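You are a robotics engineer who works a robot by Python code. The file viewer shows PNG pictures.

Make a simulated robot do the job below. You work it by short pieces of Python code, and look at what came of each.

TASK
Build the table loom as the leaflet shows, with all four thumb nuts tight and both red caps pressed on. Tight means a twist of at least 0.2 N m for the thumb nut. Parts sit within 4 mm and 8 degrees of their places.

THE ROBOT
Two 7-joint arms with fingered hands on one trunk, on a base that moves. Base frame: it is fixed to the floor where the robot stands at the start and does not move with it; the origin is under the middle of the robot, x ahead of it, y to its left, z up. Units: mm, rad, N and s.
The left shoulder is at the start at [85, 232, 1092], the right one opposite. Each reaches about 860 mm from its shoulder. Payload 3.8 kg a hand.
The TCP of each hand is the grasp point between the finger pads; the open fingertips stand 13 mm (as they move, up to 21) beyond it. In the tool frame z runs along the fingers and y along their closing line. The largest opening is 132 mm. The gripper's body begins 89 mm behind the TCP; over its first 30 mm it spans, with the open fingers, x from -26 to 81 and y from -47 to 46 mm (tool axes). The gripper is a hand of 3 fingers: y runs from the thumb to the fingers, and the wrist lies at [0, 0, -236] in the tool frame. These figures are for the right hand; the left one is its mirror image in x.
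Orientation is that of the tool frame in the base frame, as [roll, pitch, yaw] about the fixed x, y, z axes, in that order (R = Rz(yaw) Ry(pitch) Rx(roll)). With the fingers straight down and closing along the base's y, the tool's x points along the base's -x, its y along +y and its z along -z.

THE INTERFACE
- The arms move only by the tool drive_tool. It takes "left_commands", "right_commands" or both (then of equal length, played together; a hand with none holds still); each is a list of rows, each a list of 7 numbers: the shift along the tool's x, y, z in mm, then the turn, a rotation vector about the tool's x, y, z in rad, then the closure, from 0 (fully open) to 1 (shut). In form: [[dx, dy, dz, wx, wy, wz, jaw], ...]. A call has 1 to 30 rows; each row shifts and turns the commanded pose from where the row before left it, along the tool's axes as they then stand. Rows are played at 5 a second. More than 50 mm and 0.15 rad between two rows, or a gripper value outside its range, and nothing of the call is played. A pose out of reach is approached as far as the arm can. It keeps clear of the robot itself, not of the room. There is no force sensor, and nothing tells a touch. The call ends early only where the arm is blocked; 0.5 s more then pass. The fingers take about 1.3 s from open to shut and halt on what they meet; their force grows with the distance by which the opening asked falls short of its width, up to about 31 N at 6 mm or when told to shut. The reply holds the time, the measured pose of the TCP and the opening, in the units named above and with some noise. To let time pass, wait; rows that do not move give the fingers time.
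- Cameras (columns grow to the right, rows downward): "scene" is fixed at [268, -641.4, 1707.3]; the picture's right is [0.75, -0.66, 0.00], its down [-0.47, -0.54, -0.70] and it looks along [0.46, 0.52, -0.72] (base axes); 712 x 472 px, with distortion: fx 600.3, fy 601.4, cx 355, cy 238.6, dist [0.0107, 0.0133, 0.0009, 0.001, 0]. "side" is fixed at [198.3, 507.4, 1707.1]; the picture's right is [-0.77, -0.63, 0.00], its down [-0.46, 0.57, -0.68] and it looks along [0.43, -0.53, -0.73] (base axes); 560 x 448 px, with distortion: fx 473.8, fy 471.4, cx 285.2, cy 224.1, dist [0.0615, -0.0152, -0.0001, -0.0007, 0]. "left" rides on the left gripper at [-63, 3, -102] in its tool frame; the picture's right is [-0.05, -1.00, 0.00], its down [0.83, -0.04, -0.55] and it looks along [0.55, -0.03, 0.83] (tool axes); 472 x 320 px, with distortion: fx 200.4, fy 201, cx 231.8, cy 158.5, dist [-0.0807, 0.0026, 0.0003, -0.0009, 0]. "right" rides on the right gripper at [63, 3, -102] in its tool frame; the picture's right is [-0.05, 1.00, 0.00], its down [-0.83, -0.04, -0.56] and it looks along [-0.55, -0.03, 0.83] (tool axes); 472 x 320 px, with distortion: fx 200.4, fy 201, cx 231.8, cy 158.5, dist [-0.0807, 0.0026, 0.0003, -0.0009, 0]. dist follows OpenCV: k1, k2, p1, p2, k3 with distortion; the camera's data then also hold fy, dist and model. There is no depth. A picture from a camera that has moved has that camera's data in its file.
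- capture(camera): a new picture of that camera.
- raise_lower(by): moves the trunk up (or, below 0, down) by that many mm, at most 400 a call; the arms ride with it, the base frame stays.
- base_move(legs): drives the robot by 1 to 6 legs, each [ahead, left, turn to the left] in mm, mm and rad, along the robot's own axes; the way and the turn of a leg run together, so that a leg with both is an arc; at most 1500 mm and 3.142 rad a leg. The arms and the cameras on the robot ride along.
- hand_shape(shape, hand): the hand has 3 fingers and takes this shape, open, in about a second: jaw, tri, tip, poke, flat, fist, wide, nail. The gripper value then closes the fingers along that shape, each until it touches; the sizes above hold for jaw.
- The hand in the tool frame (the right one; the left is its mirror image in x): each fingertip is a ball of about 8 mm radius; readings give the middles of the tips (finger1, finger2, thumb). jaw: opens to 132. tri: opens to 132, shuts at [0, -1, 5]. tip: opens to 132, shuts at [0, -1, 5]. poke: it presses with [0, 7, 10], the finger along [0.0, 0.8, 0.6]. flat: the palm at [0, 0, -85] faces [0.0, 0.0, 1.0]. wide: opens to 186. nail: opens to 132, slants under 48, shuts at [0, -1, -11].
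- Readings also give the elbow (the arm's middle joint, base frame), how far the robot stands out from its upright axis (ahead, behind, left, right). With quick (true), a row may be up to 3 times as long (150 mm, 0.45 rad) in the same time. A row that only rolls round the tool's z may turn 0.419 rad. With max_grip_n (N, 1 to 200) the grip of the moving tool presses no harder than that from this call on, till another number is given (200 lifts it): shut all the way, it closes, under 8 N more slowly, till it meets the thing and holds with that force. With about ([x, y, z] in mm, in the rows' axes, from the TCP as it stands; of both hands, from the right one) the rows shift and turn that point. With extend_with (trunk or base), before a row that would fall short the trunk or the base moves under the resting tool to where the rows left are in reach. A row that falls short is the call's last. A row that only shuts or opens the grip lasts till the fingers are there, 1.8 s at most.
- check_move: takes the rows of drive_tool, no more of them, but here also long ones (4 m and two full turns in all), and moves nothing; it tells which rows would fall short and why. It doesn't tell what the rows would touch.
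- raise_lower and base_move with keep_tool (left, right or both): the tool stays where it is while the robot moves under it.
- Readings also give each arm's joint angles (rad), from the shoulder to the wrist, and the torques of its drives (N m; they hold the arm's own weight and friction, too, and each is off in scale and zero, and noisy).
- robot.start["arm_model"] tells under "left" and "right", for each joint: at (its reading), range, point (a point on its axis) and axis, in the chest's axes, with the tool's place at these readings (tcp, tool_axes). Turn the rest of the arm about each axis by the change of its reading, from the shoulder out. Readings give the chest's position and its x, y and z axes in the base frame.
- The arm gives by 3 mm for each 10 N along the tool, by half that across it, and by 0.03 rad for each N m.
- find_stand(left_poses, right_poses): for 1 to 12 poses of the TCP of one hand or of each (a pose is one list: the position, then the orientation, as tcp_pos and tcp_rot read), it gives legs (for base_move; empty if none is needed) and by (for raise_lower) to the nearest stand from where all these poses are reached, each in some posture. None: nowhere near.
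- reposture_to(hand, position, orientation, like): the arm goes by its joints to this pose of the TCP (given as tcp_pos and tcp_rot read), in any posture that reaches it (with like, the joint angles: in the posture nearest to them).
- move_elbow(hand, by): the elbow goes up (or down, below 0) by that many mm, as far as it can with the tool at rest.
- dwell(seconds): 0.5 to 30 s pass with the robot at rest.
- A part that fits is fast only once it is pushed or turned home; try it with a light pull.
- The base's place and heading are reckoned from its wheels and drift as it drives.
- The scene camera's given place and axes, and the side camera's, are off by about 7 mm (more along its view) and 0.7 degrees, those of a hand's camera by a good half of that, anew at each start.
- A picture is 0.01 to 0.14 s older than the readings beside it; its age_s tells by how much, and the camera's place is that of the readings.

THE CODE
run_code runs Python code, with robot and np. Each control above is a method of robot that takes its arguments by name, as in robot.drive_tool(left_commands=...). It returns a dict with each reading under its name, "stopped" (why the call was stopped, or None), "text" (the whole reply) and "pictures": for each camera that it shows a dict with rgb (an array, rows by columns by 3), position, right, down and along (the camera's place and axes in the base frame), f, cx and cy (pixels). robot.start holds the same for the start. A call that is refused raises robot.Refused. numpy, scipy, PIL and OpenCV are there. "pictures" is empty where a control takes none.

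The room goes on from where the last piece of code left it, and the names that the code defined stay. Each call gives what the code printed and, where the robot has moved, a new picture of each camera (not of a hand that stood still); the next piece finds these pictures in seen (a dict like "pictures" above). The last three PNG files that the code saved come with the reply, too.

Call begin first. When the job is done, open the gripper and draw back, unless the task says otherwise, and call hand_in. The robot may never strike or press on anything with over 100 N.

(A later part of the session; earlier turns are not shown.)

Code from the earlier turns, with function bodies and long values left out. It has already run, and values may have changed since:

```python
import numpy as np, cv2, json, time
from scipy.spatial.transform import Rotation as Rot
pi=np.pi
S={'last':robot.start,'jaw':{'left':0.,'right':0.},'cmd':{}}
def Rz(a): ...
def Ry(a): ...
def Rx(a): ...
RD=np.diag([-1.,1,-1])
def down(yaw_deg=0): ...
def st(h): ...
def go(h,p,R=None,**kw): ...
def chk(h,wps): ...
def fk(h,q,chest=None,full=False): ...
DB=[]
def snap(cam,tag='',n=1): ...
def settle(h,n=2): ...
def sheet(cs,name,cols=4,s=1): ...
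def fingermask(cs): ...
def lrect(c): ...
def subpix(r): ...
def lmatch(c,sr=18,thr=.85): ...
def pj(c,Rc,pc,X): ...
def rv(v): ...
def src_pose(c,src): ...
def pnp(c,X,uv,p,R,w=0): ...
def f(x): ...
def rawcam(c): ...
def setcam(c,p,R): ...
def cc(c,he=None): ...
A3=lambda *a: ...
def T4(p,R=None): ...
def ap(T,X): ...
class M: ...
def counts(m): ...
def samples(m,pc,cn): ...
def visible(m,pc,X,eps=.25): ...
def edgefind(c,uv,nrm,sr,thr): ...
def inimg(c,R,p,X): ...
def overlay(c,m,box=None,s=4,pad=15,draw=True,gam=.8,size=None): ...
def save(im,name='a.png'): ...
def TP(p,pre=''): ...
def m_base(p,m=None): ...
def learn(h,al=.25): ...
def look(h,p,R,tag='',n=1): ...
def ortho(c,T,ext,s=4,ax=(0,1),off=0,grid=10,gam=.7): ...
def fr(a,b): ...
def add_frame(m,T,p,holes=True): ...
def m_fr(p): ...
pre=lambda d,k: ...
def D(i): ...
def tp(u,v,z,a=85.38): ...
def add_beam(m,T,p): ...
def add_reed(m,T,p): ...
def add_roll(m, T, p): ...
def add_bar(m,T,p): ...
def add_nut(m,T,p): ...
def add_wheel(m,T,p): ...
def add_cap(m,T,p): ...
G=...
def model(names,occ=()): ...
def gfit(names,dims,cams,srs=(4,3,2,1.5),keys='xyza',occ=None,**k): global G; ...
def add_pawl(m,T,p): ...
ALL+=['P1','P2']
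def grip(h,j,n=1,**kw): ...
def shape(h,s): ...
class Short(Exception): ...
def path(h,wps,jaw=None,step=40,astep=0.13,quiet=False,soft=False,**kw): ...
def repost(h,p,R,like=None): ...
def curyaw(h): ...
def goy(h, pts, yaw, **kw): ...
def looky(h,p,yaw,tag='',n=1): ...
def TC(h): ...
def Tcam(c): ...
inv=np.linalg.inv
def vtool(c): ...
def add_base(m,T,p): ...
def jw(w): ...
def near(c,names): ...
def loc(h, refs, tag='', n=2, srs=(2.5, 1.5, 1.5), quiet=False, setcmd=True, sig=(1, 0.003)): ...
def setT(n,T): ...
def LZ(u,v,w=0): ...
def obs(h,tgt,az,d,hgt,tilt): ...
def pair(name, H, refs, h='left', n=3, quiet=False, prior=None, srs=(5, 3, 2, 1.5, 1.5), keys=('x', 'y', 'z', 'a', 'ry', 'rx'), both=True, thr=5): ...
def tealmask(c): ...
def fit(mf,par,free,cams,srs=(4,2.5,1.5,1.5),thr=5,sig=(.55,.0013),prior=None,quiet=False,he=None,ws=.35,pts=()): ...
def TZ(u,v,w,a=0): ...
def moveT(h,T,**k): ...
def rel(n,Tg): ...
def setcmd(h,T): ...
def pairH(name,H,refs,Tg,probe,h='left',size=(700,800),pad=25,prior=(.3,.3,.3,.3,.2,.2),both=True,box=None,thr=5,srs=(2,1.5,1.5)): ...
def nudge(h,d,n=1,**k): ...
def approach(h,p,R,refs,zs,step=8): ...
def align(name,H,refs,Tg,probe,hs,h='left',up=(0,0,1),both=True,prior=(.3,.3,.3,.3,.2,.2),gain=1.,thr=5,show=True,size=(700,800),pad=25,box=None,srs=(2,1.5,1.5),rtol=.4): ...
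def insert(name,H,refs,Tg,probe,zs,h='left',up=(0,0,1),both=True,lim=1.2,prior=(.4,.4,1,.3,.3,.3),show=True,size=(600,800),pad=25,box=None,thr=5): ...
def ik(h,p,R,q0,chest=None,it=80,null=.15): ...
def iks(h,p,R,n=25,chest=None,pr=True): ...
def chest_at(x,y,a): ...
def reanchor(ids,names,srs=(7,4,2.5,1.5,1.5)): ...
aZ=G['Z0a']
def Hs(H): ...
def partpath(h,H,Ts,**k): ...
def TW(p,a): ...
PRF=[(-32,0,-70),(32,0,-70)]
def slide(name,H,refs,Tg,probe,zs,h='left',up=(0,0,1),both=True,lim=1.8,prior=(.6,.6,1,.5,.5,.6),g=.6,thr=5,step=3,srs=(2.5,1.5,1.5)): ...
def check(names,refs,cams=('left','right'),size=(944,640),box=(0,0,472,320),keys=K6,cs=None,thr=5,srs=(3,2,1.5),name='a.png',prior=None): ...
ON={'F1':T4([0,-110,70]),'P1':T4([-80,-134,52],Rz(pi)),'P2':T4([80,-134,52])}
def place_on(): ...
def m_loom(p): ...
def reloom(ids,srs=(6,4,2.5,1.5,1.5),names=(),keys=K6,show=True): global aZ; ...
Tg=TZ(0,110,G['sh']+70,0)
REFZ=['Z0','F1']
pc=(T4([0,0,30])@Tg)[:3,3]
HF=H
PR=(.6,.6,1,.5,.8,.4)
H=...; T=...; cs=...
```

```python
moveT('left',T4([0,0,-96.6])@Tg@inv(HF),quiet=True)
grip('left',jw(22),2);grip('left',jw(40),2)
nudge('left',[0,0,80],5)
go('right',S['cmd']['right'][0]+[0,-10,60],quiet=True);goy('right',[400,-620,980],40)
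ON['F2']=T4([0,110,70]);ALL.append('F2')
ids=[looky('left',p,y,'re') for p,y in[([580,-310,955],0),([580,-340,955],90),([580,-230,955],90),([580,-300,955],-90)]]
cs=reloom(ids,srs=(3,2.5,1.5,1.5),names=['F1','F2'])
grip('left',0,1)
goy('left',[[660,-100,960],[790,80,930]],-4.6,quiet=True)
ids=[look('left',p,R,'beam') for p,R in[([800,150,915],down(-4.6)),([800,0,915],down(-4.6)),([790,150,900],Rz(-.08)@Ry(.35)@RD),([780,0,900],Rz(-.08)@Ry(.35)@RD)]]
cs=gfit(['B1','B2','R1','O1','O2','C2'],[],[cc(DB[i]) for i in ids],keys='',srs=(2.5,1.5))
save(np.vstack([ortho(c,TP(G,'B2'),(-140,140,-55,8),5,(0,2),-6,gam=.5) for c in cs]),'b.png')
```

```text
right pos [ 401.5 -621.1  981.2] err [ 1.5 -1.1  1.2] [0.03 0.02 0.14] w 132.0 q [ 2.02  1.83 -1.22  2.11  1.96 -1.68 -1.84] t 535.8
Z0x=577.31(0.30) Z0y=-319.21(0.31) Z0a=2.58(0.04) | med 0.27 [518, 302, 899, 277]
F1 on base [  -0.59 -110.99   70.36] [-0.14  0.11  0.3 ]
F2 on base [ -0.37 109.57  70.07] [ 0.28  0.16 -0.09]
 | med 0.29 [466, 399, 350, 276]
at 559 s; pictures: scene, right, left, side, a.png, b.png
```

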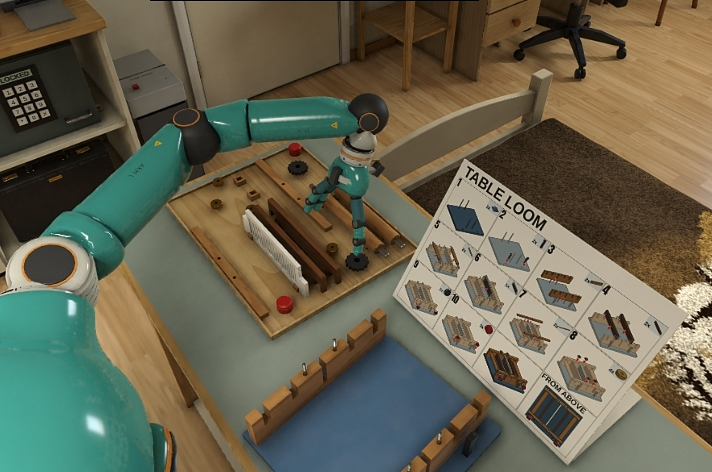

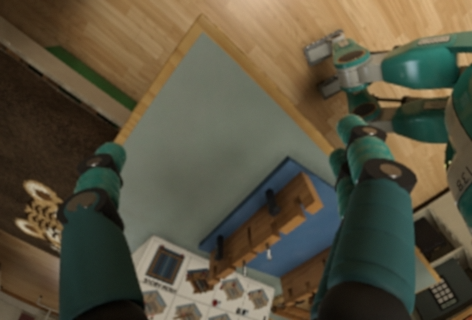

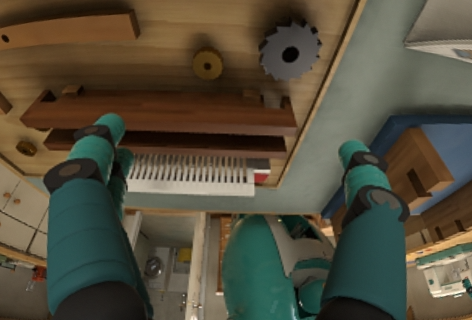

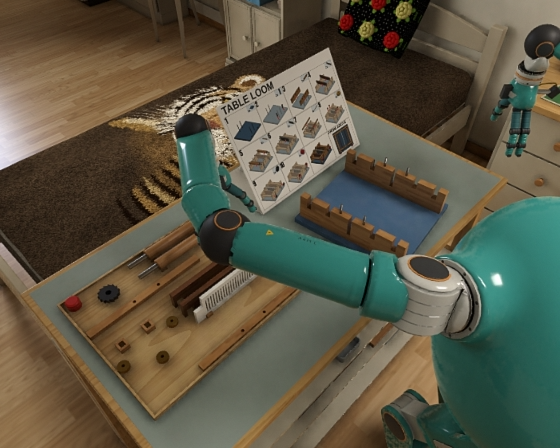

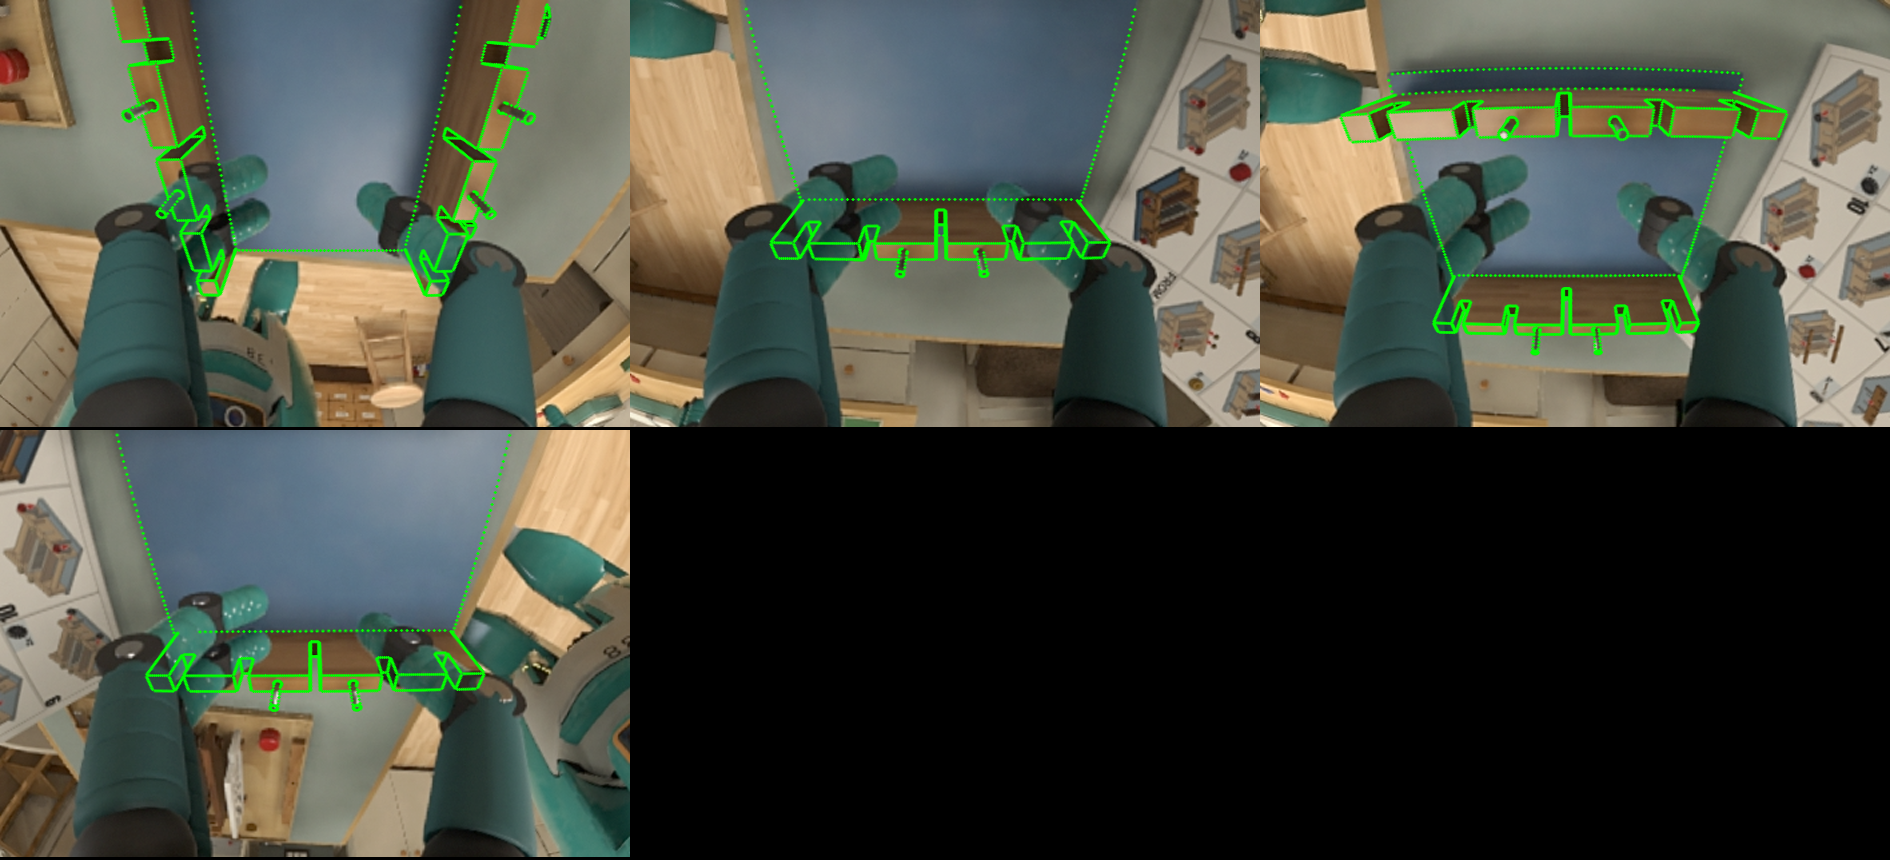

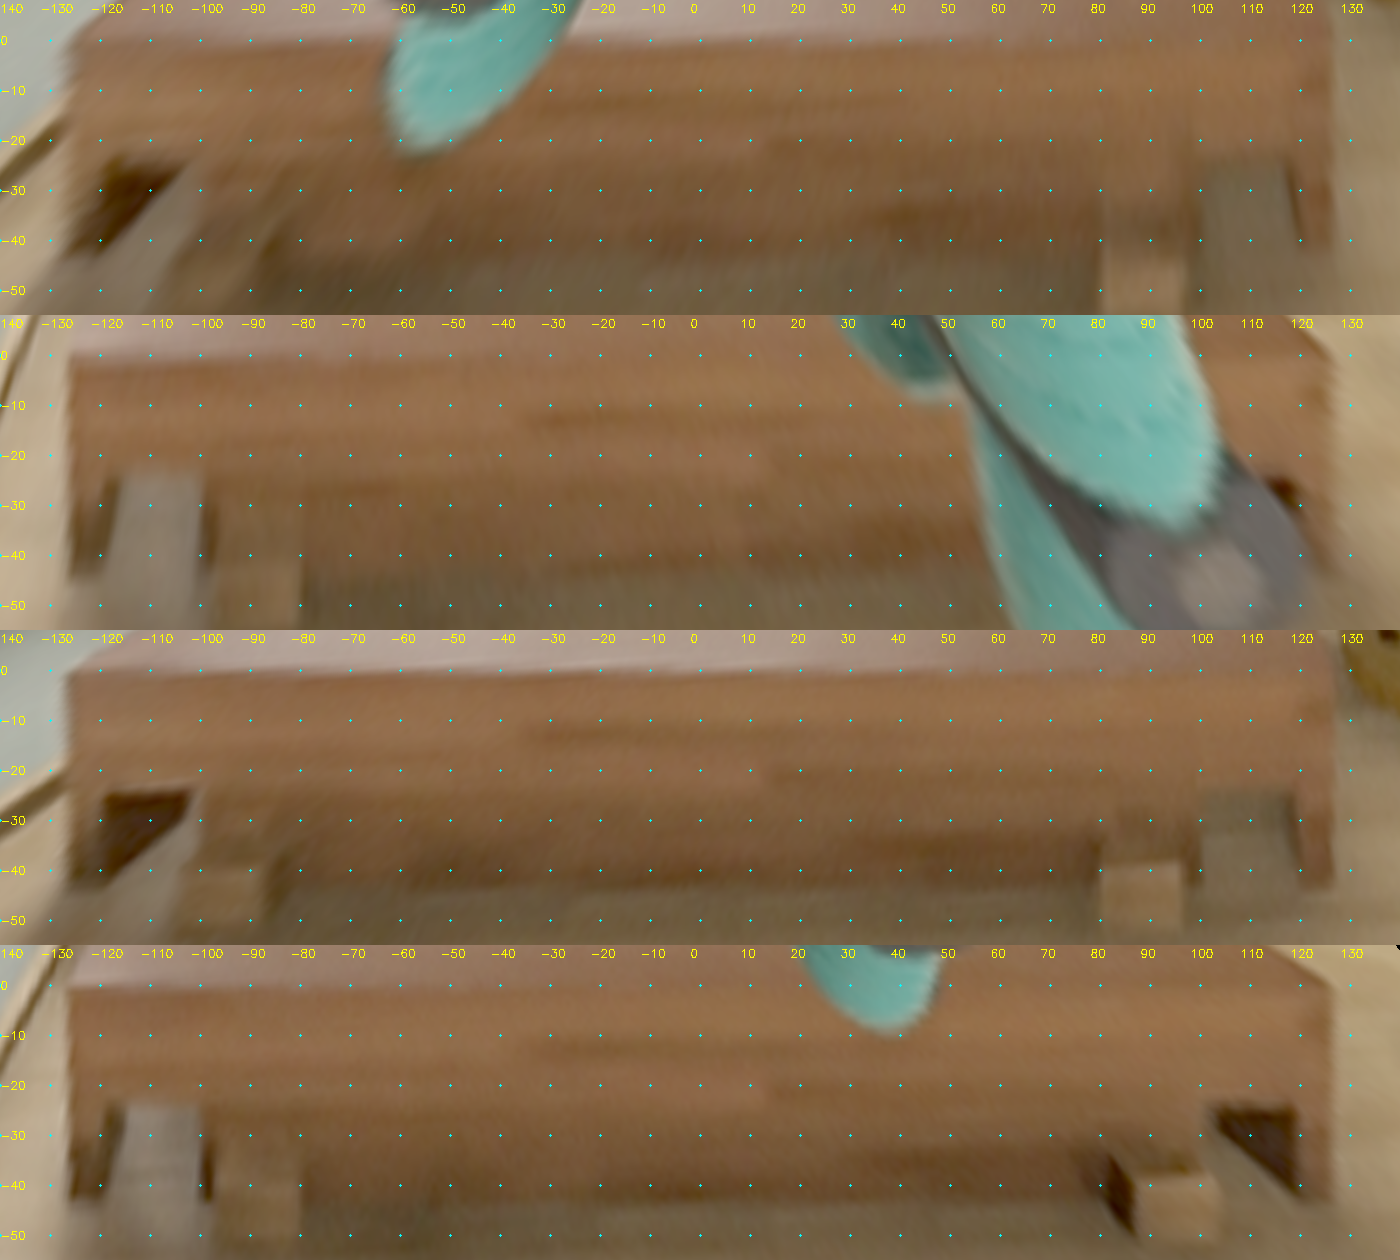

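```python
G.update(bh=44,bd=20,bn=19,bL=126.5,bt=12,rh=72,rs=30,rt=8,ra=97.8,rb=117.7)
def handpts(w,h='left'):
    y0=w/2+8;o=[];nm=[]
    def chain(x,P_,sg,name):
        for (a,b,r0,r1) in zip(P_[:-1],P_[1:],(8,9.5,11),(9,10,13)):
            for t in np.linspace(0,1,7): o.append((x,sg*(a[0]+t*(b[0]-a[0])),-(a[1]+t*(b[1]-a[1])),r0+t*(r1-r0)));nm.append(name)
    for x in(-12,12): chain(x,[(y0,-5),(y0+15.5-.04*(w-14),8.5),(y0+30-.25*(w-14),42),(25,110)],1,'finger')
    chain(0,[(y0+1,-4),(y0+12.5-.09*(w-14),13),(y0+32-.3*(w-14),42),(25,110)],-1,'thumb')
    sx=-1 if h=='left' else 1
    for y in(-22,0,22): o.append((0,y,-112,26));nm.append('body')
    o.append((sx*65,3,-108,18));nm.append('cam');o.append((0,0,-170,45));nm.append('wrist');o.append((0,0,-236,55));nm.append('wrist')
    return np.array(o),nm
def sdist(s,X):
    if s[0]=='box':
        Y=(X-s[1][:3,3])@s[1][:3,:3];d=np.maximum(s[2]-Y,Y-s[3]);return np.linalg.norm(np.maximum(d,0),axis=1)+np.minimum(d.max(1),0)
    u=s[2]-s[1];L=np.linalg.norm(u);u=u/L;z=(X-s[1])@u;r=np.linalg.norm(X-s[1]-np.outer(z,u),axis=1);d=np.c_[r-s[3],np.maximum(-z,z-L)]
    return np.linalg.norm(np.maximum(d,0),axis=1)+np.minimum(d.max(1),0)
def clear(T,w,names=None,h='left',top=4):
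    P_,nm=handpts(w,h);X=ap(T,P_[:,:3]);out=[]
    for n in names or ALL:
        d=np.min([sdist(s,X) for s in model([n])(G).s],0)-P_[:,3]
        for part in set(nm):
            k=np.array([a==part for a in nm]);out.append((round(float(d[k].min()),1),n,part))
    out.append((round(float((X[:,2]-P_[:,3]).min()-807.3),1),'floor',''))
    return sorted(out)[:top]
def graspT(n,p,tilt=0,flip=False,pitch=0): return TP(G,n)@T4(p,Rx(np.radians(tilt))@Ry(np.radians(pitch))@down(180 if flip else 0))
for tilt,d,yo in[(0,4,-1),(10,6,-1),(10,8,-1.5),(15,8,-2)]: print('B2',tilt,d,clear(graspT('B2',[0,yo,-d],tilt,True),20))
o=[n for n in ALL if n!='B2']
for tilt,d,yo,w in[(25,7,-3,20),(28,8,-3,20),(32,9,-3.5,20),(35,9,-4,20)]: print('B1',tilt,d,clear(graspT('B1',[0,yo,-d],tilt,True),w,o))
```

```text
B2 0 4 [(-3.7, 'B1', 'thumb'), (4.0, 'B2', 'thumb'), (5.0, 'B2', 'finger'), (9.3, 'R1', 'thumb')]
B2 10 6 [(-1.4, 'B1', 'thumb'), (3.9, 'B2', 'finger'), (4.4, 'B2', 'thumb'), (19.2, 'R1', 'thumb')]
B2 10 8 [(-1.7, 'B1', 'thumb'), (3.9, 'B2', 'thumb'), (4.4, 'B2', 'finger'), (18.6, 'R1', 'thumb')]
B2 15 8 [(0.4, 'B1', 'thumb'), (3.4, 'B2', 'thumb'), (4.1, 'B2', 'finger'), (18.3, 'floor', '')]
B1 25 7 [(0.3, 'R1', 'thumb'), (1.9, 'B1', 'thumb'), (3.2, 'B1', 'finger'), (16.6, 'floor', '')]
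B1 28 8 [(1.7, 'B1', 'thumb'), (2.2, 'R1', 'thumb'), (2.5, 'B1', 'finger'), (14.9, 'floor', '')]
B1 32 9 [(0.7, 'B1', 'thumb'), (2.1, 'B1', 'finger'), (5.3, 'R1', 'thumb'), (13.0, 'floor', '')]
B1 35 9 [(-0.2, 'B1', 'thumb'), (1.9, 'B1', 'finger'), (7.4, 'R1', 'thumb'), (12.4, 'floor', '')]
at 559 s; pictures: none, as the robot has not moved
```

```python
Tq=graspT('B2',[0,-2,-7],20,True);print(clear(Tq,19.5),clear(T4([0,0,8])@Tq,19.5))
go('left',[770,60,930],down(-4.6),quiet=True);goy('left',Tq[:3,3]+[0,0,70],-94.7)
r=grip('left',jw(19.5),3);print(r['left_gripper_width'],r['left_fingertips'])
REFT=['B1','B2','R1','C2','C1','N3','N4','O1','O2']
c,T=approach('left',Tq[:3,3],Tq[:3,:3],REFT,[50,30,16,7,0]);st('left');print(clear(T,r['left_gripper_width']))
save(overlay(c,model(['B1','B2'])(G),box=(100,30,372,260),s=5,gam=.55))
```

```text
[(2.4, 'B1', 'thumb'), (3.0, 'B2', 'finger'), (3.0, 'B2', 'thumb'), (18.0, 'floor', '')] [(3.0, 'B2', 'finger'), (3.6, 'B2', 'thumb'), (4.5, 'B1', 'thumb'), (26.0, 'floor', '')]
left pos [755.6  74.5 915.3] err [-0.46  0.7   1.22] [-0.2  -0.3  -0.44] w 131.0 q [ 1.63  1.7  -1.07  1.71 -1.37  1.58 -2.43] t 563.4
16.6 [[-12.9, 15.4, 5.5], [11.2, 15.3, 4.2], [0.2, -15.9, 3.6]]
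50 off [-0.91 -0.03  0.67] [ 0.01  0.2  -0.09]
30 off [-0.85 -0.29 -1.19] [-0.02  0.19 -0.07]
16 off [ 0.3  -0.2  -0.03] [ 0.    0.19 -0.06]
7 off [-0.33  0.27 -0.1 ] [-0.01  0.17 -0.08]
0 off [-0.47  0.46  0.19] [ 0.01  0.16 -0.05]
left pos [757.   75.  844.3] err [1.23 0.92 0.11] [ 0.18  0.13 -0.23] w 18.7 q [ 1.59  1.43 -1.18  1.31 -1.3   1.77 -2.6 ] t 571.4
[(1.1, 'B2', 'finger'), (2.1, 'B2', 'thumb'), (3.1, 'B1', 'thumb'), (18.7, 'floor', '')]
at 571 s; pictures: scene, left, side, a.png
```

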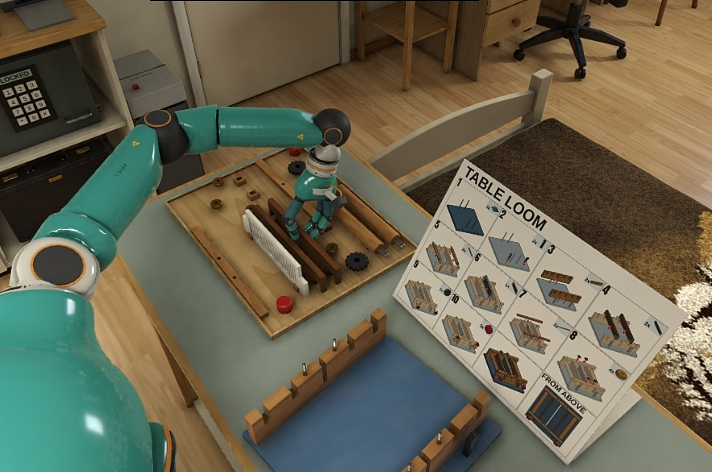

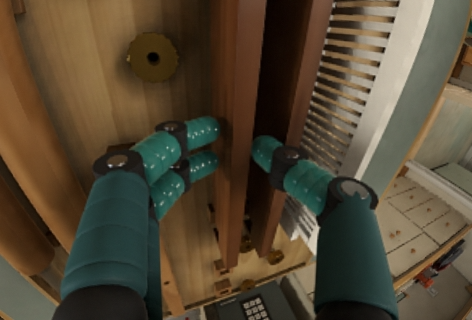

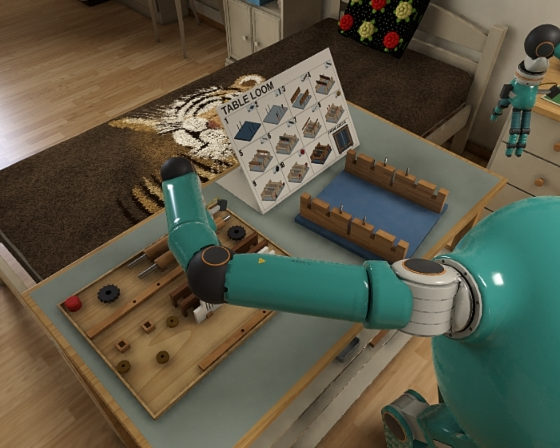

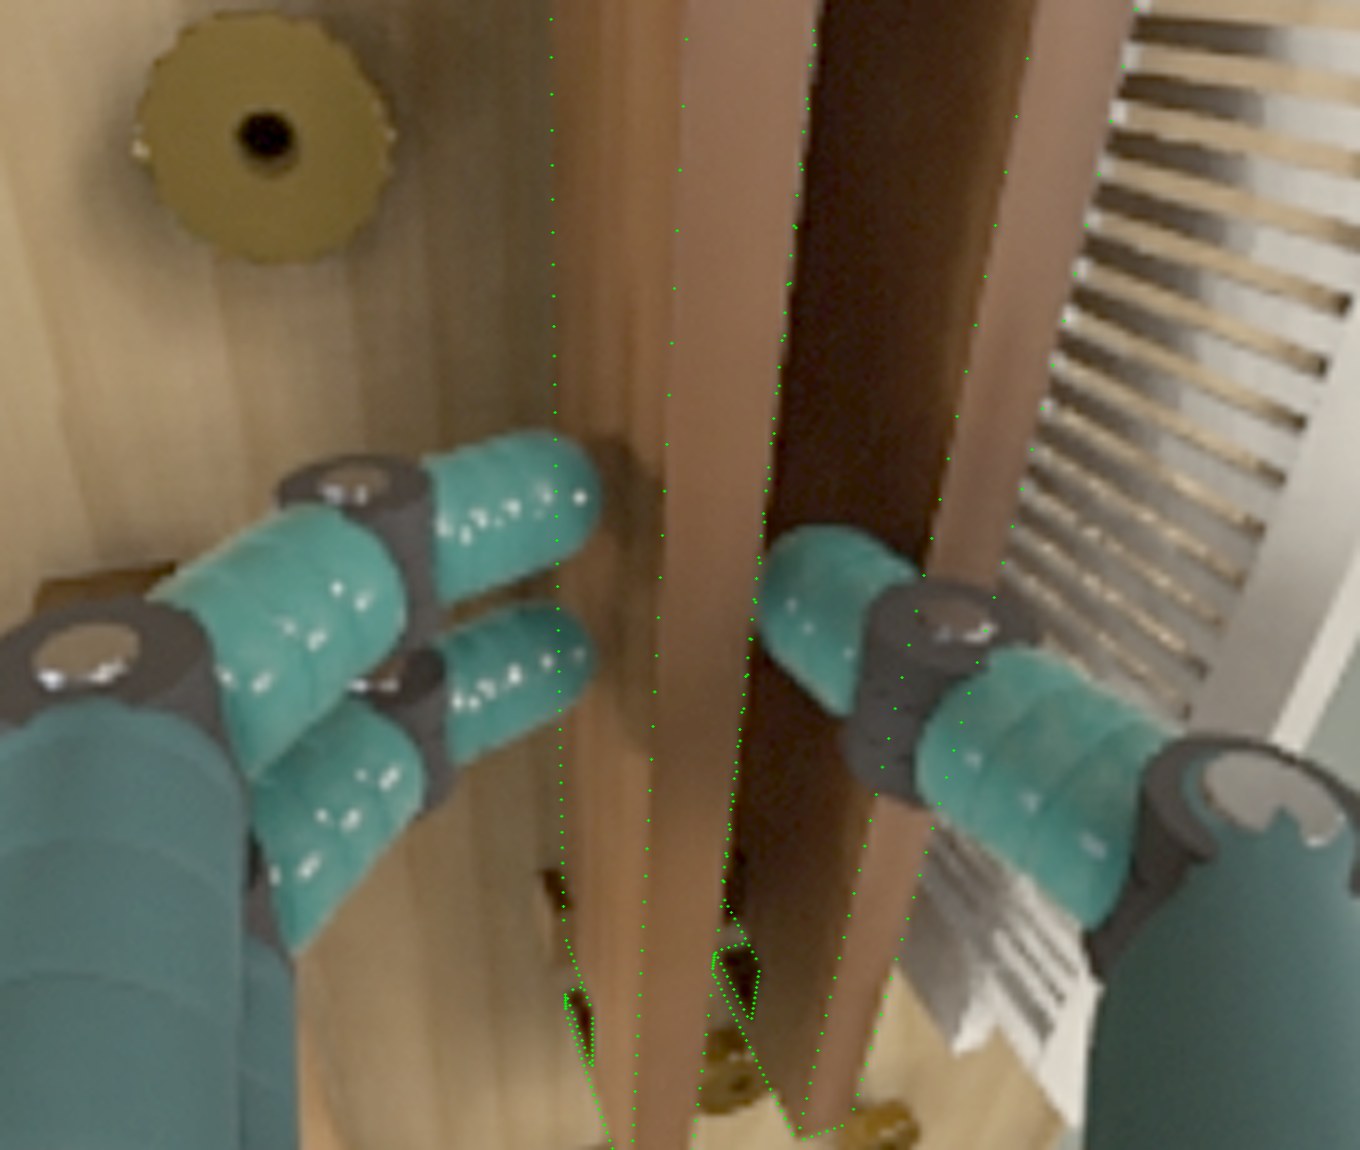

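```python
H0=inv(T)@TP(G,'B2')
def Hs(H):
    R=np.diag([-1,1,-1])@H[:3,:3]
    if R[0,0]<0: R=R@Rz(pi)
    return np.r_[H[:3,3],Rot.from_matrix(R).as_euler('xyz',degrees=True)]
r=grip('left',1,3,max_grip_n=7);print(r['left_gripper_width'],r['left_fingertips'])
r=grip('left',1,3,max_grip_n=14);print(r['left_gripper_width'],r['left_fingertips'])
REFT.remove('B2');ALL.remove('B2')
cs,T,H=pair('B2',H0,REFT,both=False);print(Hs(H0),Hs(H))
nudge('left',[0,0,18],6);settle('left')
cs,T,H=pair('B2',H,REFT,both=False);print(Hs(H),S['last']['left_fingertips'])
save(overlay(cs[0],model(['B2'])(G),box=(100,0,372,300),s=4,gam=.6))
```

```text
10.5 [[-12.0, 11.6, 4.9], [11.5, 12.9, 5.5], [-0.4, -13.8, 4.1]]
9.8 [[-12.0, 11.6, 4.9], [11.5, 12.9, 5.5], [0.6, -13.6, 4.7]]
B2x=755.61(0.35) B2y=73.81(1.35) B2z=850.90(0.71) B2a=85.20(0.19) B2ry=-0.32(0.43) B2rx=3.32(0.38) | med 0.27 [374]
[-0.42 -3.75 -5.88 20.16 -0.01  0.05] [-0.23 -2.95 -6.14 16.7   0.31  0.06]
B2x=756.84(0.38) B2y=73.64(1.42) B2z=867.91(0.73) B2a=84.27(0.19) B2ry=-0.02(0.44) B2rx=13.85(0.26) | med 0.26 [381]
[-0.19 -1.35 -5.98  6.35  0.37 -0.93] [[-12.2, 11.7, 5.6], [12.0, 12.2, 5.2], [0.0, -12.9, 3.0]]
at 575 s; pictures: scene, left, side, a.png
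```

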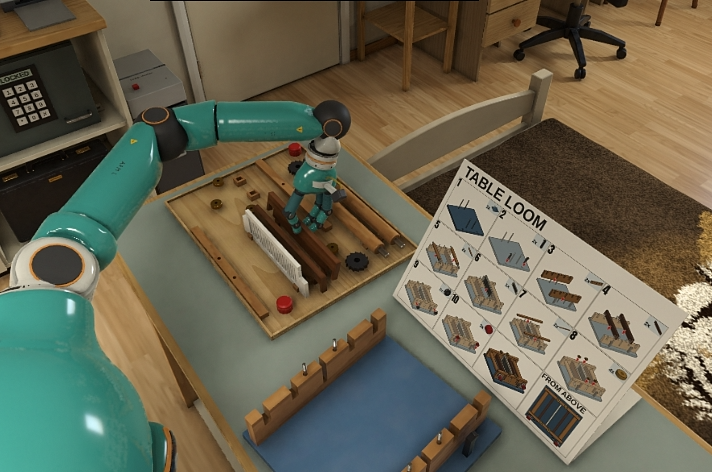

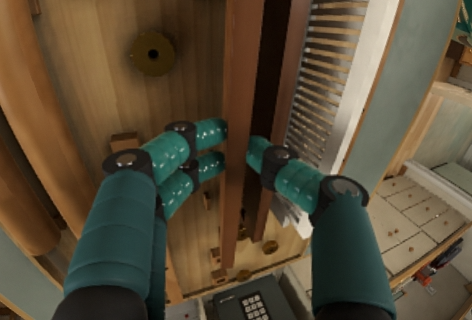

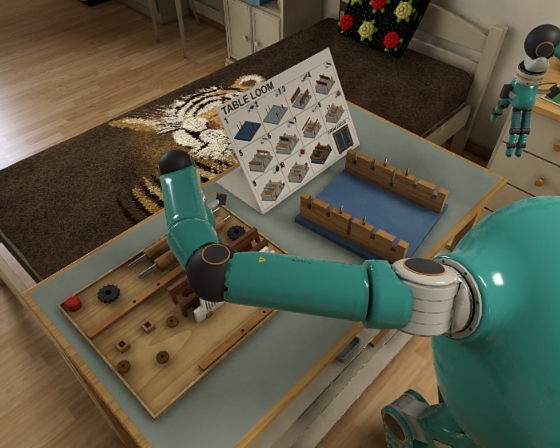

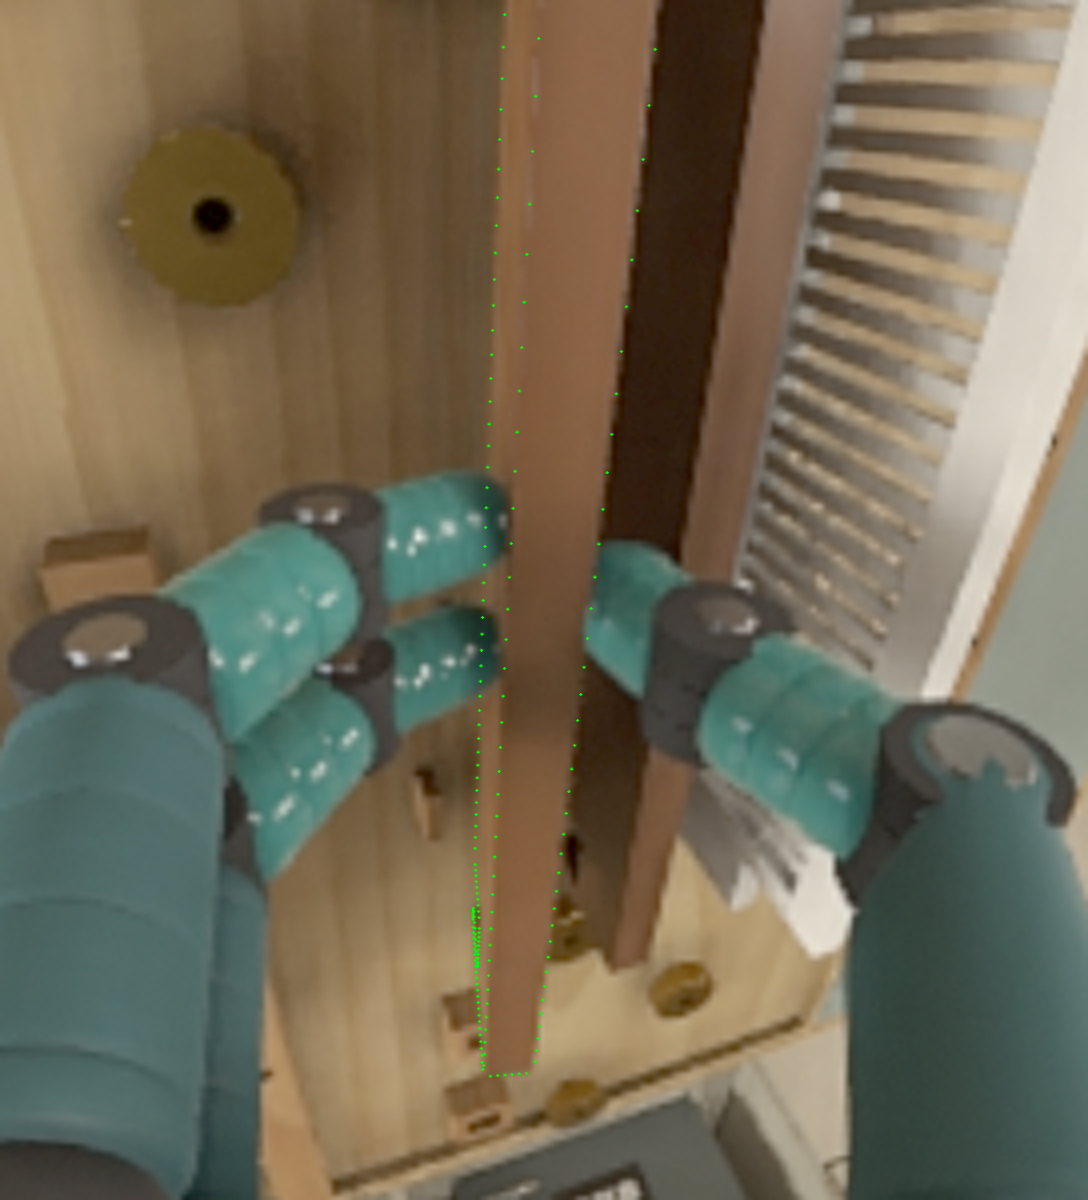

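```python
nudge('left',[8,0,50],4);grip('left',1,2,max_grip_n=22);nudge('left',[0,0,70],3);settle('left')
cs,T,H=pair('B2',H,REFT,both=False);print(Hs(H));HB=H
Tg=TZ(62,0,70,90)
partpath('left',HB,[TW([700,-100,995],88),TW(LZ(62,0,176),aZ+90),T4([0,0,62])@Tg],step=30,astep=.09)
p,R=obs('right',LZ(62,-110),48,165,100,28);chk('right',[(p,R)]);print(clear(T4(p,R),132,h='right'))
go('right',p+[-20,-30,40],R);go('right',p,R);settle('right');settle('left')
REFZ=['Z0','F1','F2']
cs,T,H=pair('B2',HB,REFZ,prior=(1.5,1.5,1,1,1,2),srs=(3,2,1.5,1.5),thr=4);print(Hs(H));HB=H
sheet([overlay(c,model(['B2']+REFZ)(G),size=(944,640),box=(0,0,472,320)) for c in cs],'a.png',2)
```

```text
B2x=765.00(0.36) B2y=72.87(1.42) B2z=988.40(0.70) B2a=84.57(0.18) B2ry=-1.00(0.43) B2rx=15.27(0.24) | med 0.2 [407]
[-0.3  -0.79 -5.74  4.9   1.08 -0.35]
left pos [ 636.2 -315.5  945.6] err [-3.33  0.72  0.39] [ 0.13 -0.05 -0.42] w 9.6 q [ 2.17  0.78 -1.37  1.49 -1.26  1.59 -1.55] t 582.9
every row is in reach
right fingertips at the last pose, as now bent (base frame): [[474.0, -506.0, 909.0], [488.0, -491.0, 920.0], [592.0, -598.0, 916.0]]
[(47.8, 'F1', 'finger'), (49.9, 'P1', 'finger'), (75.6, 'Z0', 'finger'), (93.7, 'floor', '')]
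right pos [ 516.1 -579.5  959.1] err [ 2.32 -0.57  0.1 ] [-0.14 -0.18 -0.13] w 132.0 q [ 1.83  1.74 -1.22  1.95  2.09 -1.15 -2.16] t 584.3
right pos [ 535.7 -549.2  919.2] err [ 1.92 -0.27  0.2 ] [0.03 0.01 0.41] w 132.0 q [ 1.89  1.65 -1.36  1.98  2.01 -1.04 -2.08] t 585.2
B2x=636.80(0.14) B2y=-318.02(0.34) B2z=952.62(0.18) B2a=92.18(0.07) B2ry=-0.39(0.09) B2rx=1.15(0.22) | med 0.32 [368, 847]
[-0.88 -0.72 -6.91  3.76  1.45 -0.37]
at 586 s; pictures: scene, right, left, side, a.png
```

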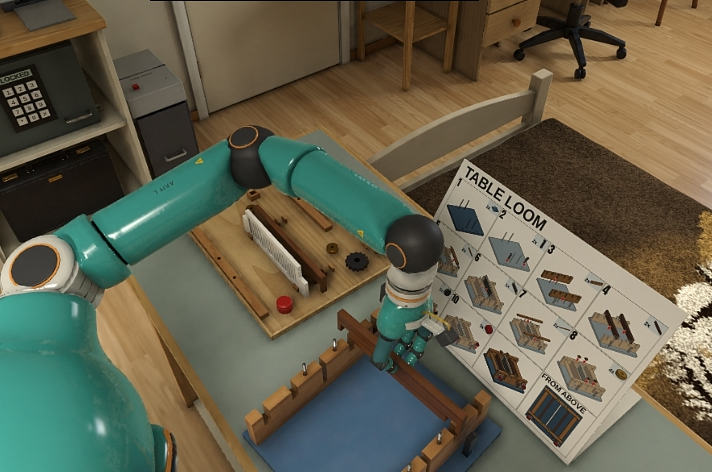

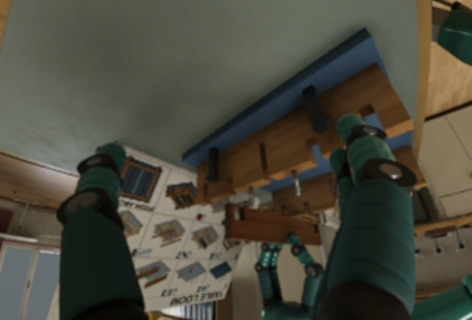

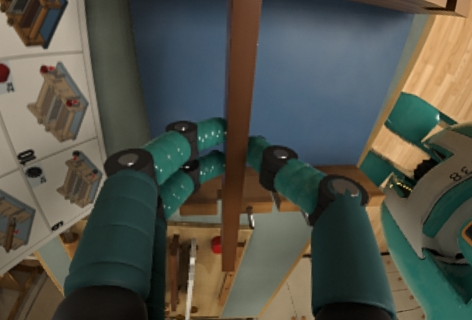

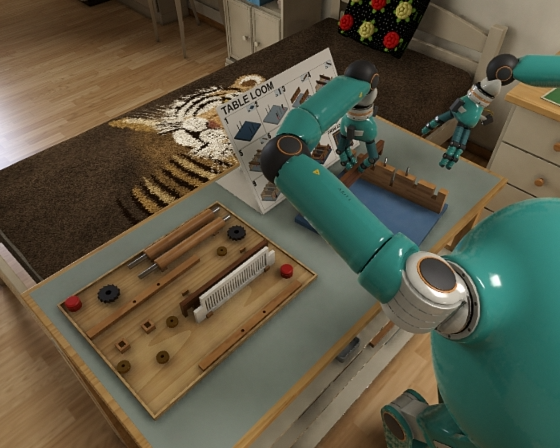

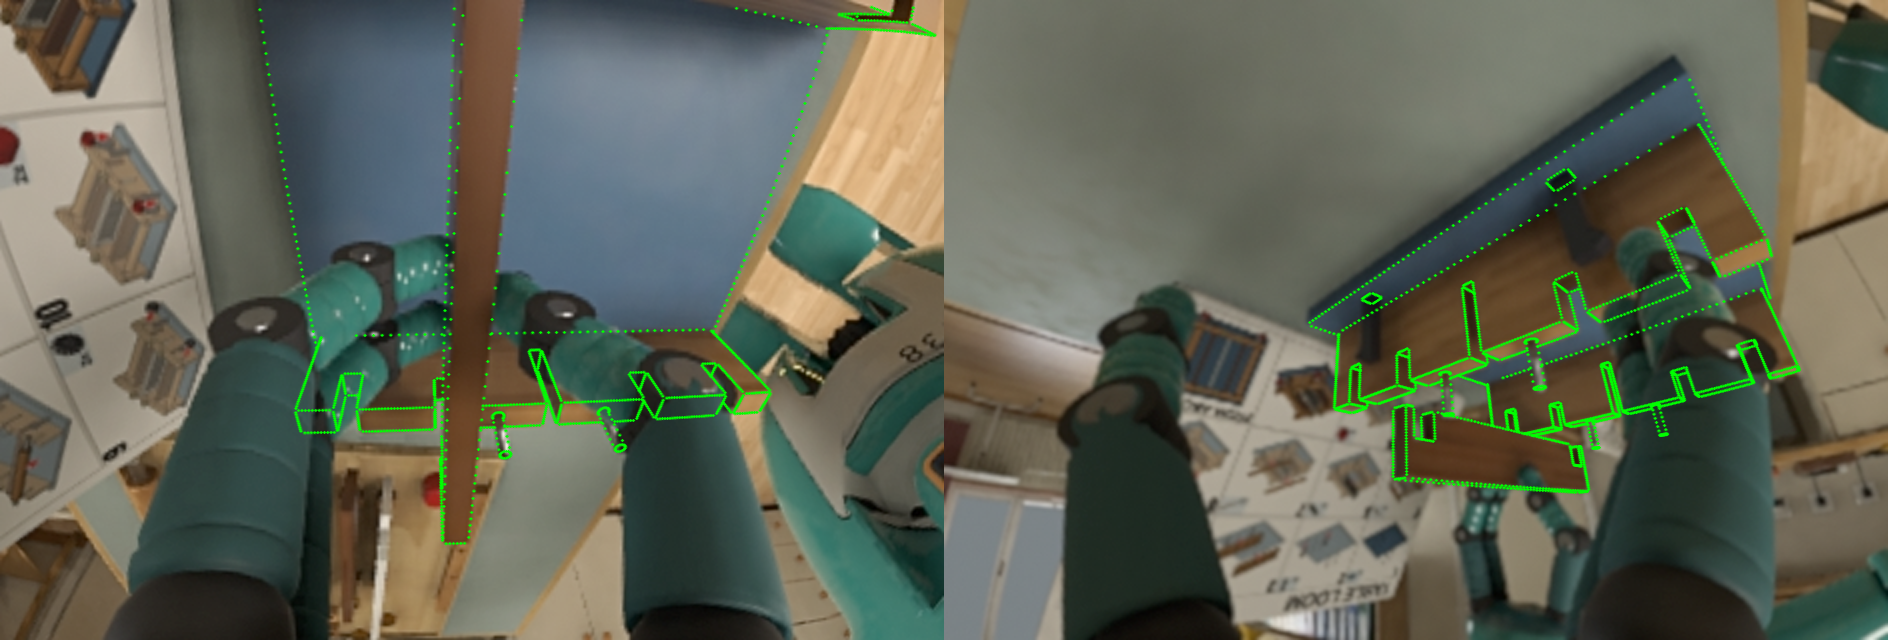

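```python
def slotT(u,dz=0):
    a=ap(TP(G,'F1'),[u,0,dz]);b=ap(TP(G,'F2'),[u,0,dz]);d=b-a
    return TW((a+b)/2,np.degrees(np.arctan2(d[1],d[0])))
Tg=slotT(62);print(inv(TP(G,'Z0'))@Tg)
setcmd('left',T);PRB=[(-110,0,-44),(110,0,-44)];PR=(.5,.5,.5,.4,.4,.8)
cs,T,H=align('B2',HB,REFZ,Tg,PRB,[57,52],prior=PR,show=False,thr=4,rtol=.25);print(Hs(H));HB=H
cs,T,H=align('B2',HB,REFZ,Tg,PRB,[49,46.5],prior=PR,show=False,gain=.7,thr=4,rtol=.25);print(Hs(H))
sheet([overlay(cs[0],model(['B2']+REFZ)(G),size=(900,800),box=(180,140,300,290)),overlay(cs[1],model(['B2']+REFZ)(G),size=(900,800),box=(200,160,340,260),gam=.6)],'a.png',2)
```

```text
[[ 0.   -1.    0.   61.52]
 [ 1.    0.    0.   -0.64]
 [ 0.    0.    1.   70.07]
 [ 0.    0.    0.    1.  ]]
57 err [[0.37, -0.44, -1.32], [0.37, -0.23, -0.83]] rot [-0.09 -0.13  0.06]
52 err [[-0.86, -1.0, 1.02], [-0.86, -1.11, 1.09]] rot [-0.14 -0.02 -0.03]
[-0.89 -0.73 -7.04  3.97  1.33 -0.45]
49 err [[0.29, -0.36, -0.37], [0.29, -0.38, -0.2]] rot [-0.2  -0.04 -0.01]
46.5 err [[0.37, -0.52, -0.2], [0.37, -0.48, -0.19]] rot [-0.13 -0.    0.01]
[-0.84 -0.71 -6.96  3.96  1.37 -0.52]
at 590 s; pictures: scene, left, side, a.png
```

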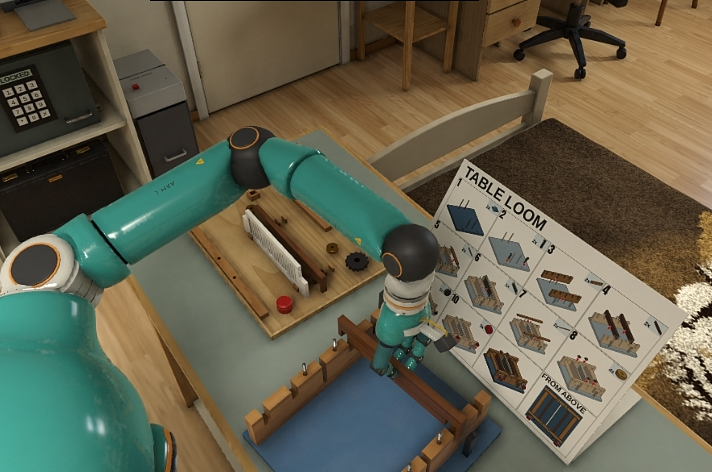

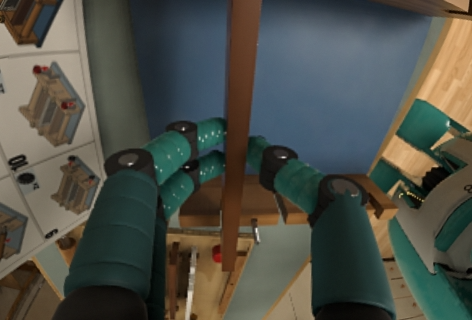

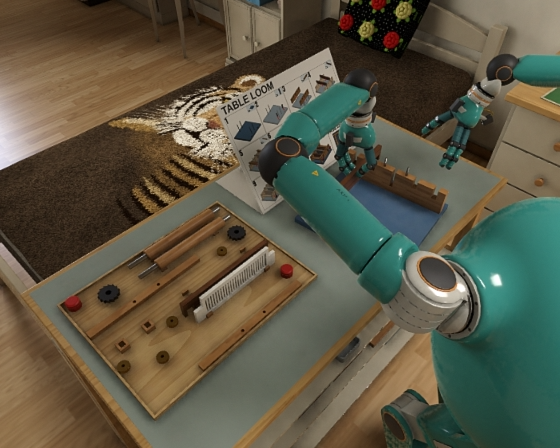

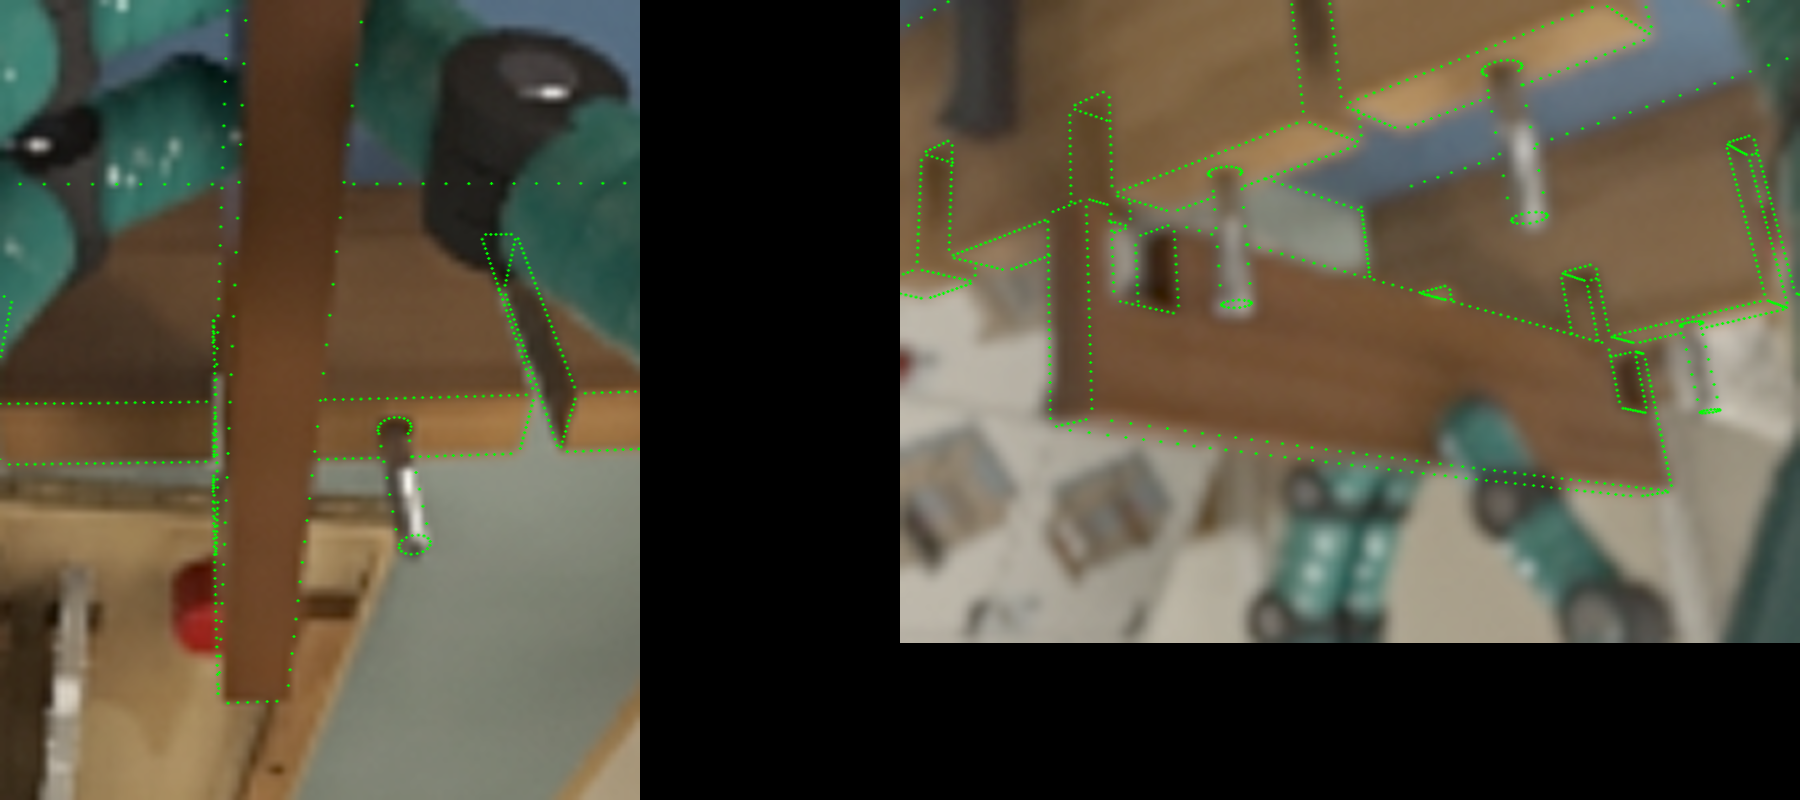

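```python
PRB=[(-110,0,-24),(110,0,-24)];PR=(.5,.5,.8,.4,.8,.8)
cs,T,H=slide('B2',HB,REFZ,Tg,PRB,[43,39,35,31,27.5,25,22.5,20,17.5,14,9,4,1,-1.5],prior=PR,lim=1.7,thr=4);print(Hs(H))
sheet([overlay(cs[0],model(['B2']+REFZ)(G),size=(900,800),box=(180,140,300,290)),overlay(cs[1],model(['B2']+REFZ)(G),size=(900,800),box=(200,160,340,260),gam=.6)],'a.png',2)
```

```text
43 err [[0.4, -0.6, 0.3], [0.4, -0.4, -0.2]] rot [-0.1  0.1  0. ] slip [-0.  0. -0.] tq [17.48, 4.17, 5.51] cam2 [ 462.4 -624.   980.6]
39 err [[-0.5, 0.4, 0.5], [-0.5, -0.3, -2.2]] rot [-0.3  0.7 -0.2] slip [ 0.2 -0.2  0. ] tq [17.52, 5.0, 6.11] cam2 [ 462.4 -624.   980.6]
35 err [[-0.1, 0.3, -0.3], [-0.1, -0.5, -2.6]] rot [-0.2  0.6 -0.2] slip [ 0.1 -0.2  0.1] tq [17.22, 4.67, 5.8] cam2 [ 462.3 -623.9  980.6]
31 err [[-0.2, 1.4, -0.0], [-0.2, 0.9, -2.1]] rot [-0.2  0.5 -0.1] slip [-0.1 -0.2  0.2] tq [17.43, 3.76, 6.19] cam2 [ 462.4 -623.8  980.8]
27.5 err [[0.5, -0.6, 0.2], [0.5, 0.8, -2.3]] rot [0.1 0.7 0.4] slip [ 0.3 -0.3  0.2] tq [17.88, 4.97, 5.91] cam2 [ 462.3 -624.2  980.4]
25 err [[0.5, -0.1, -0.2], [0.5, -0.3, -2.7]] rot [-0.2  0.7 -0. ] slip [ 0.1 -0.2  0.1] tq [17.4, 3.88, 5.71] cam2 [ 462.2 -624.1  980.5]
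22.5 err [[0.3, -0.2, 1.6], [0.3, -0.3, -2.3]] rot [-0.4  1.  -0. ] slip [ 0.2 -0.2  0. ] tq [16.97, 4.49, 5.18] cam2 [ 462.4 -624.   980.7]
20 err [[0.1, -0.4, 4.0], [0.0, -0.1, 0.3]] rot [-0.2  1.   0.1] slip [ 0.2 -0.3 -0.1] tq [15.1, 3.55, 4.63] cam2 [ 462.1 -623.7  980.6]
held up
[-0.69 -1.05 -7.19  4.04  0.51 -0.49]
at 597 s; pictures: scene, left, side, a.png
```

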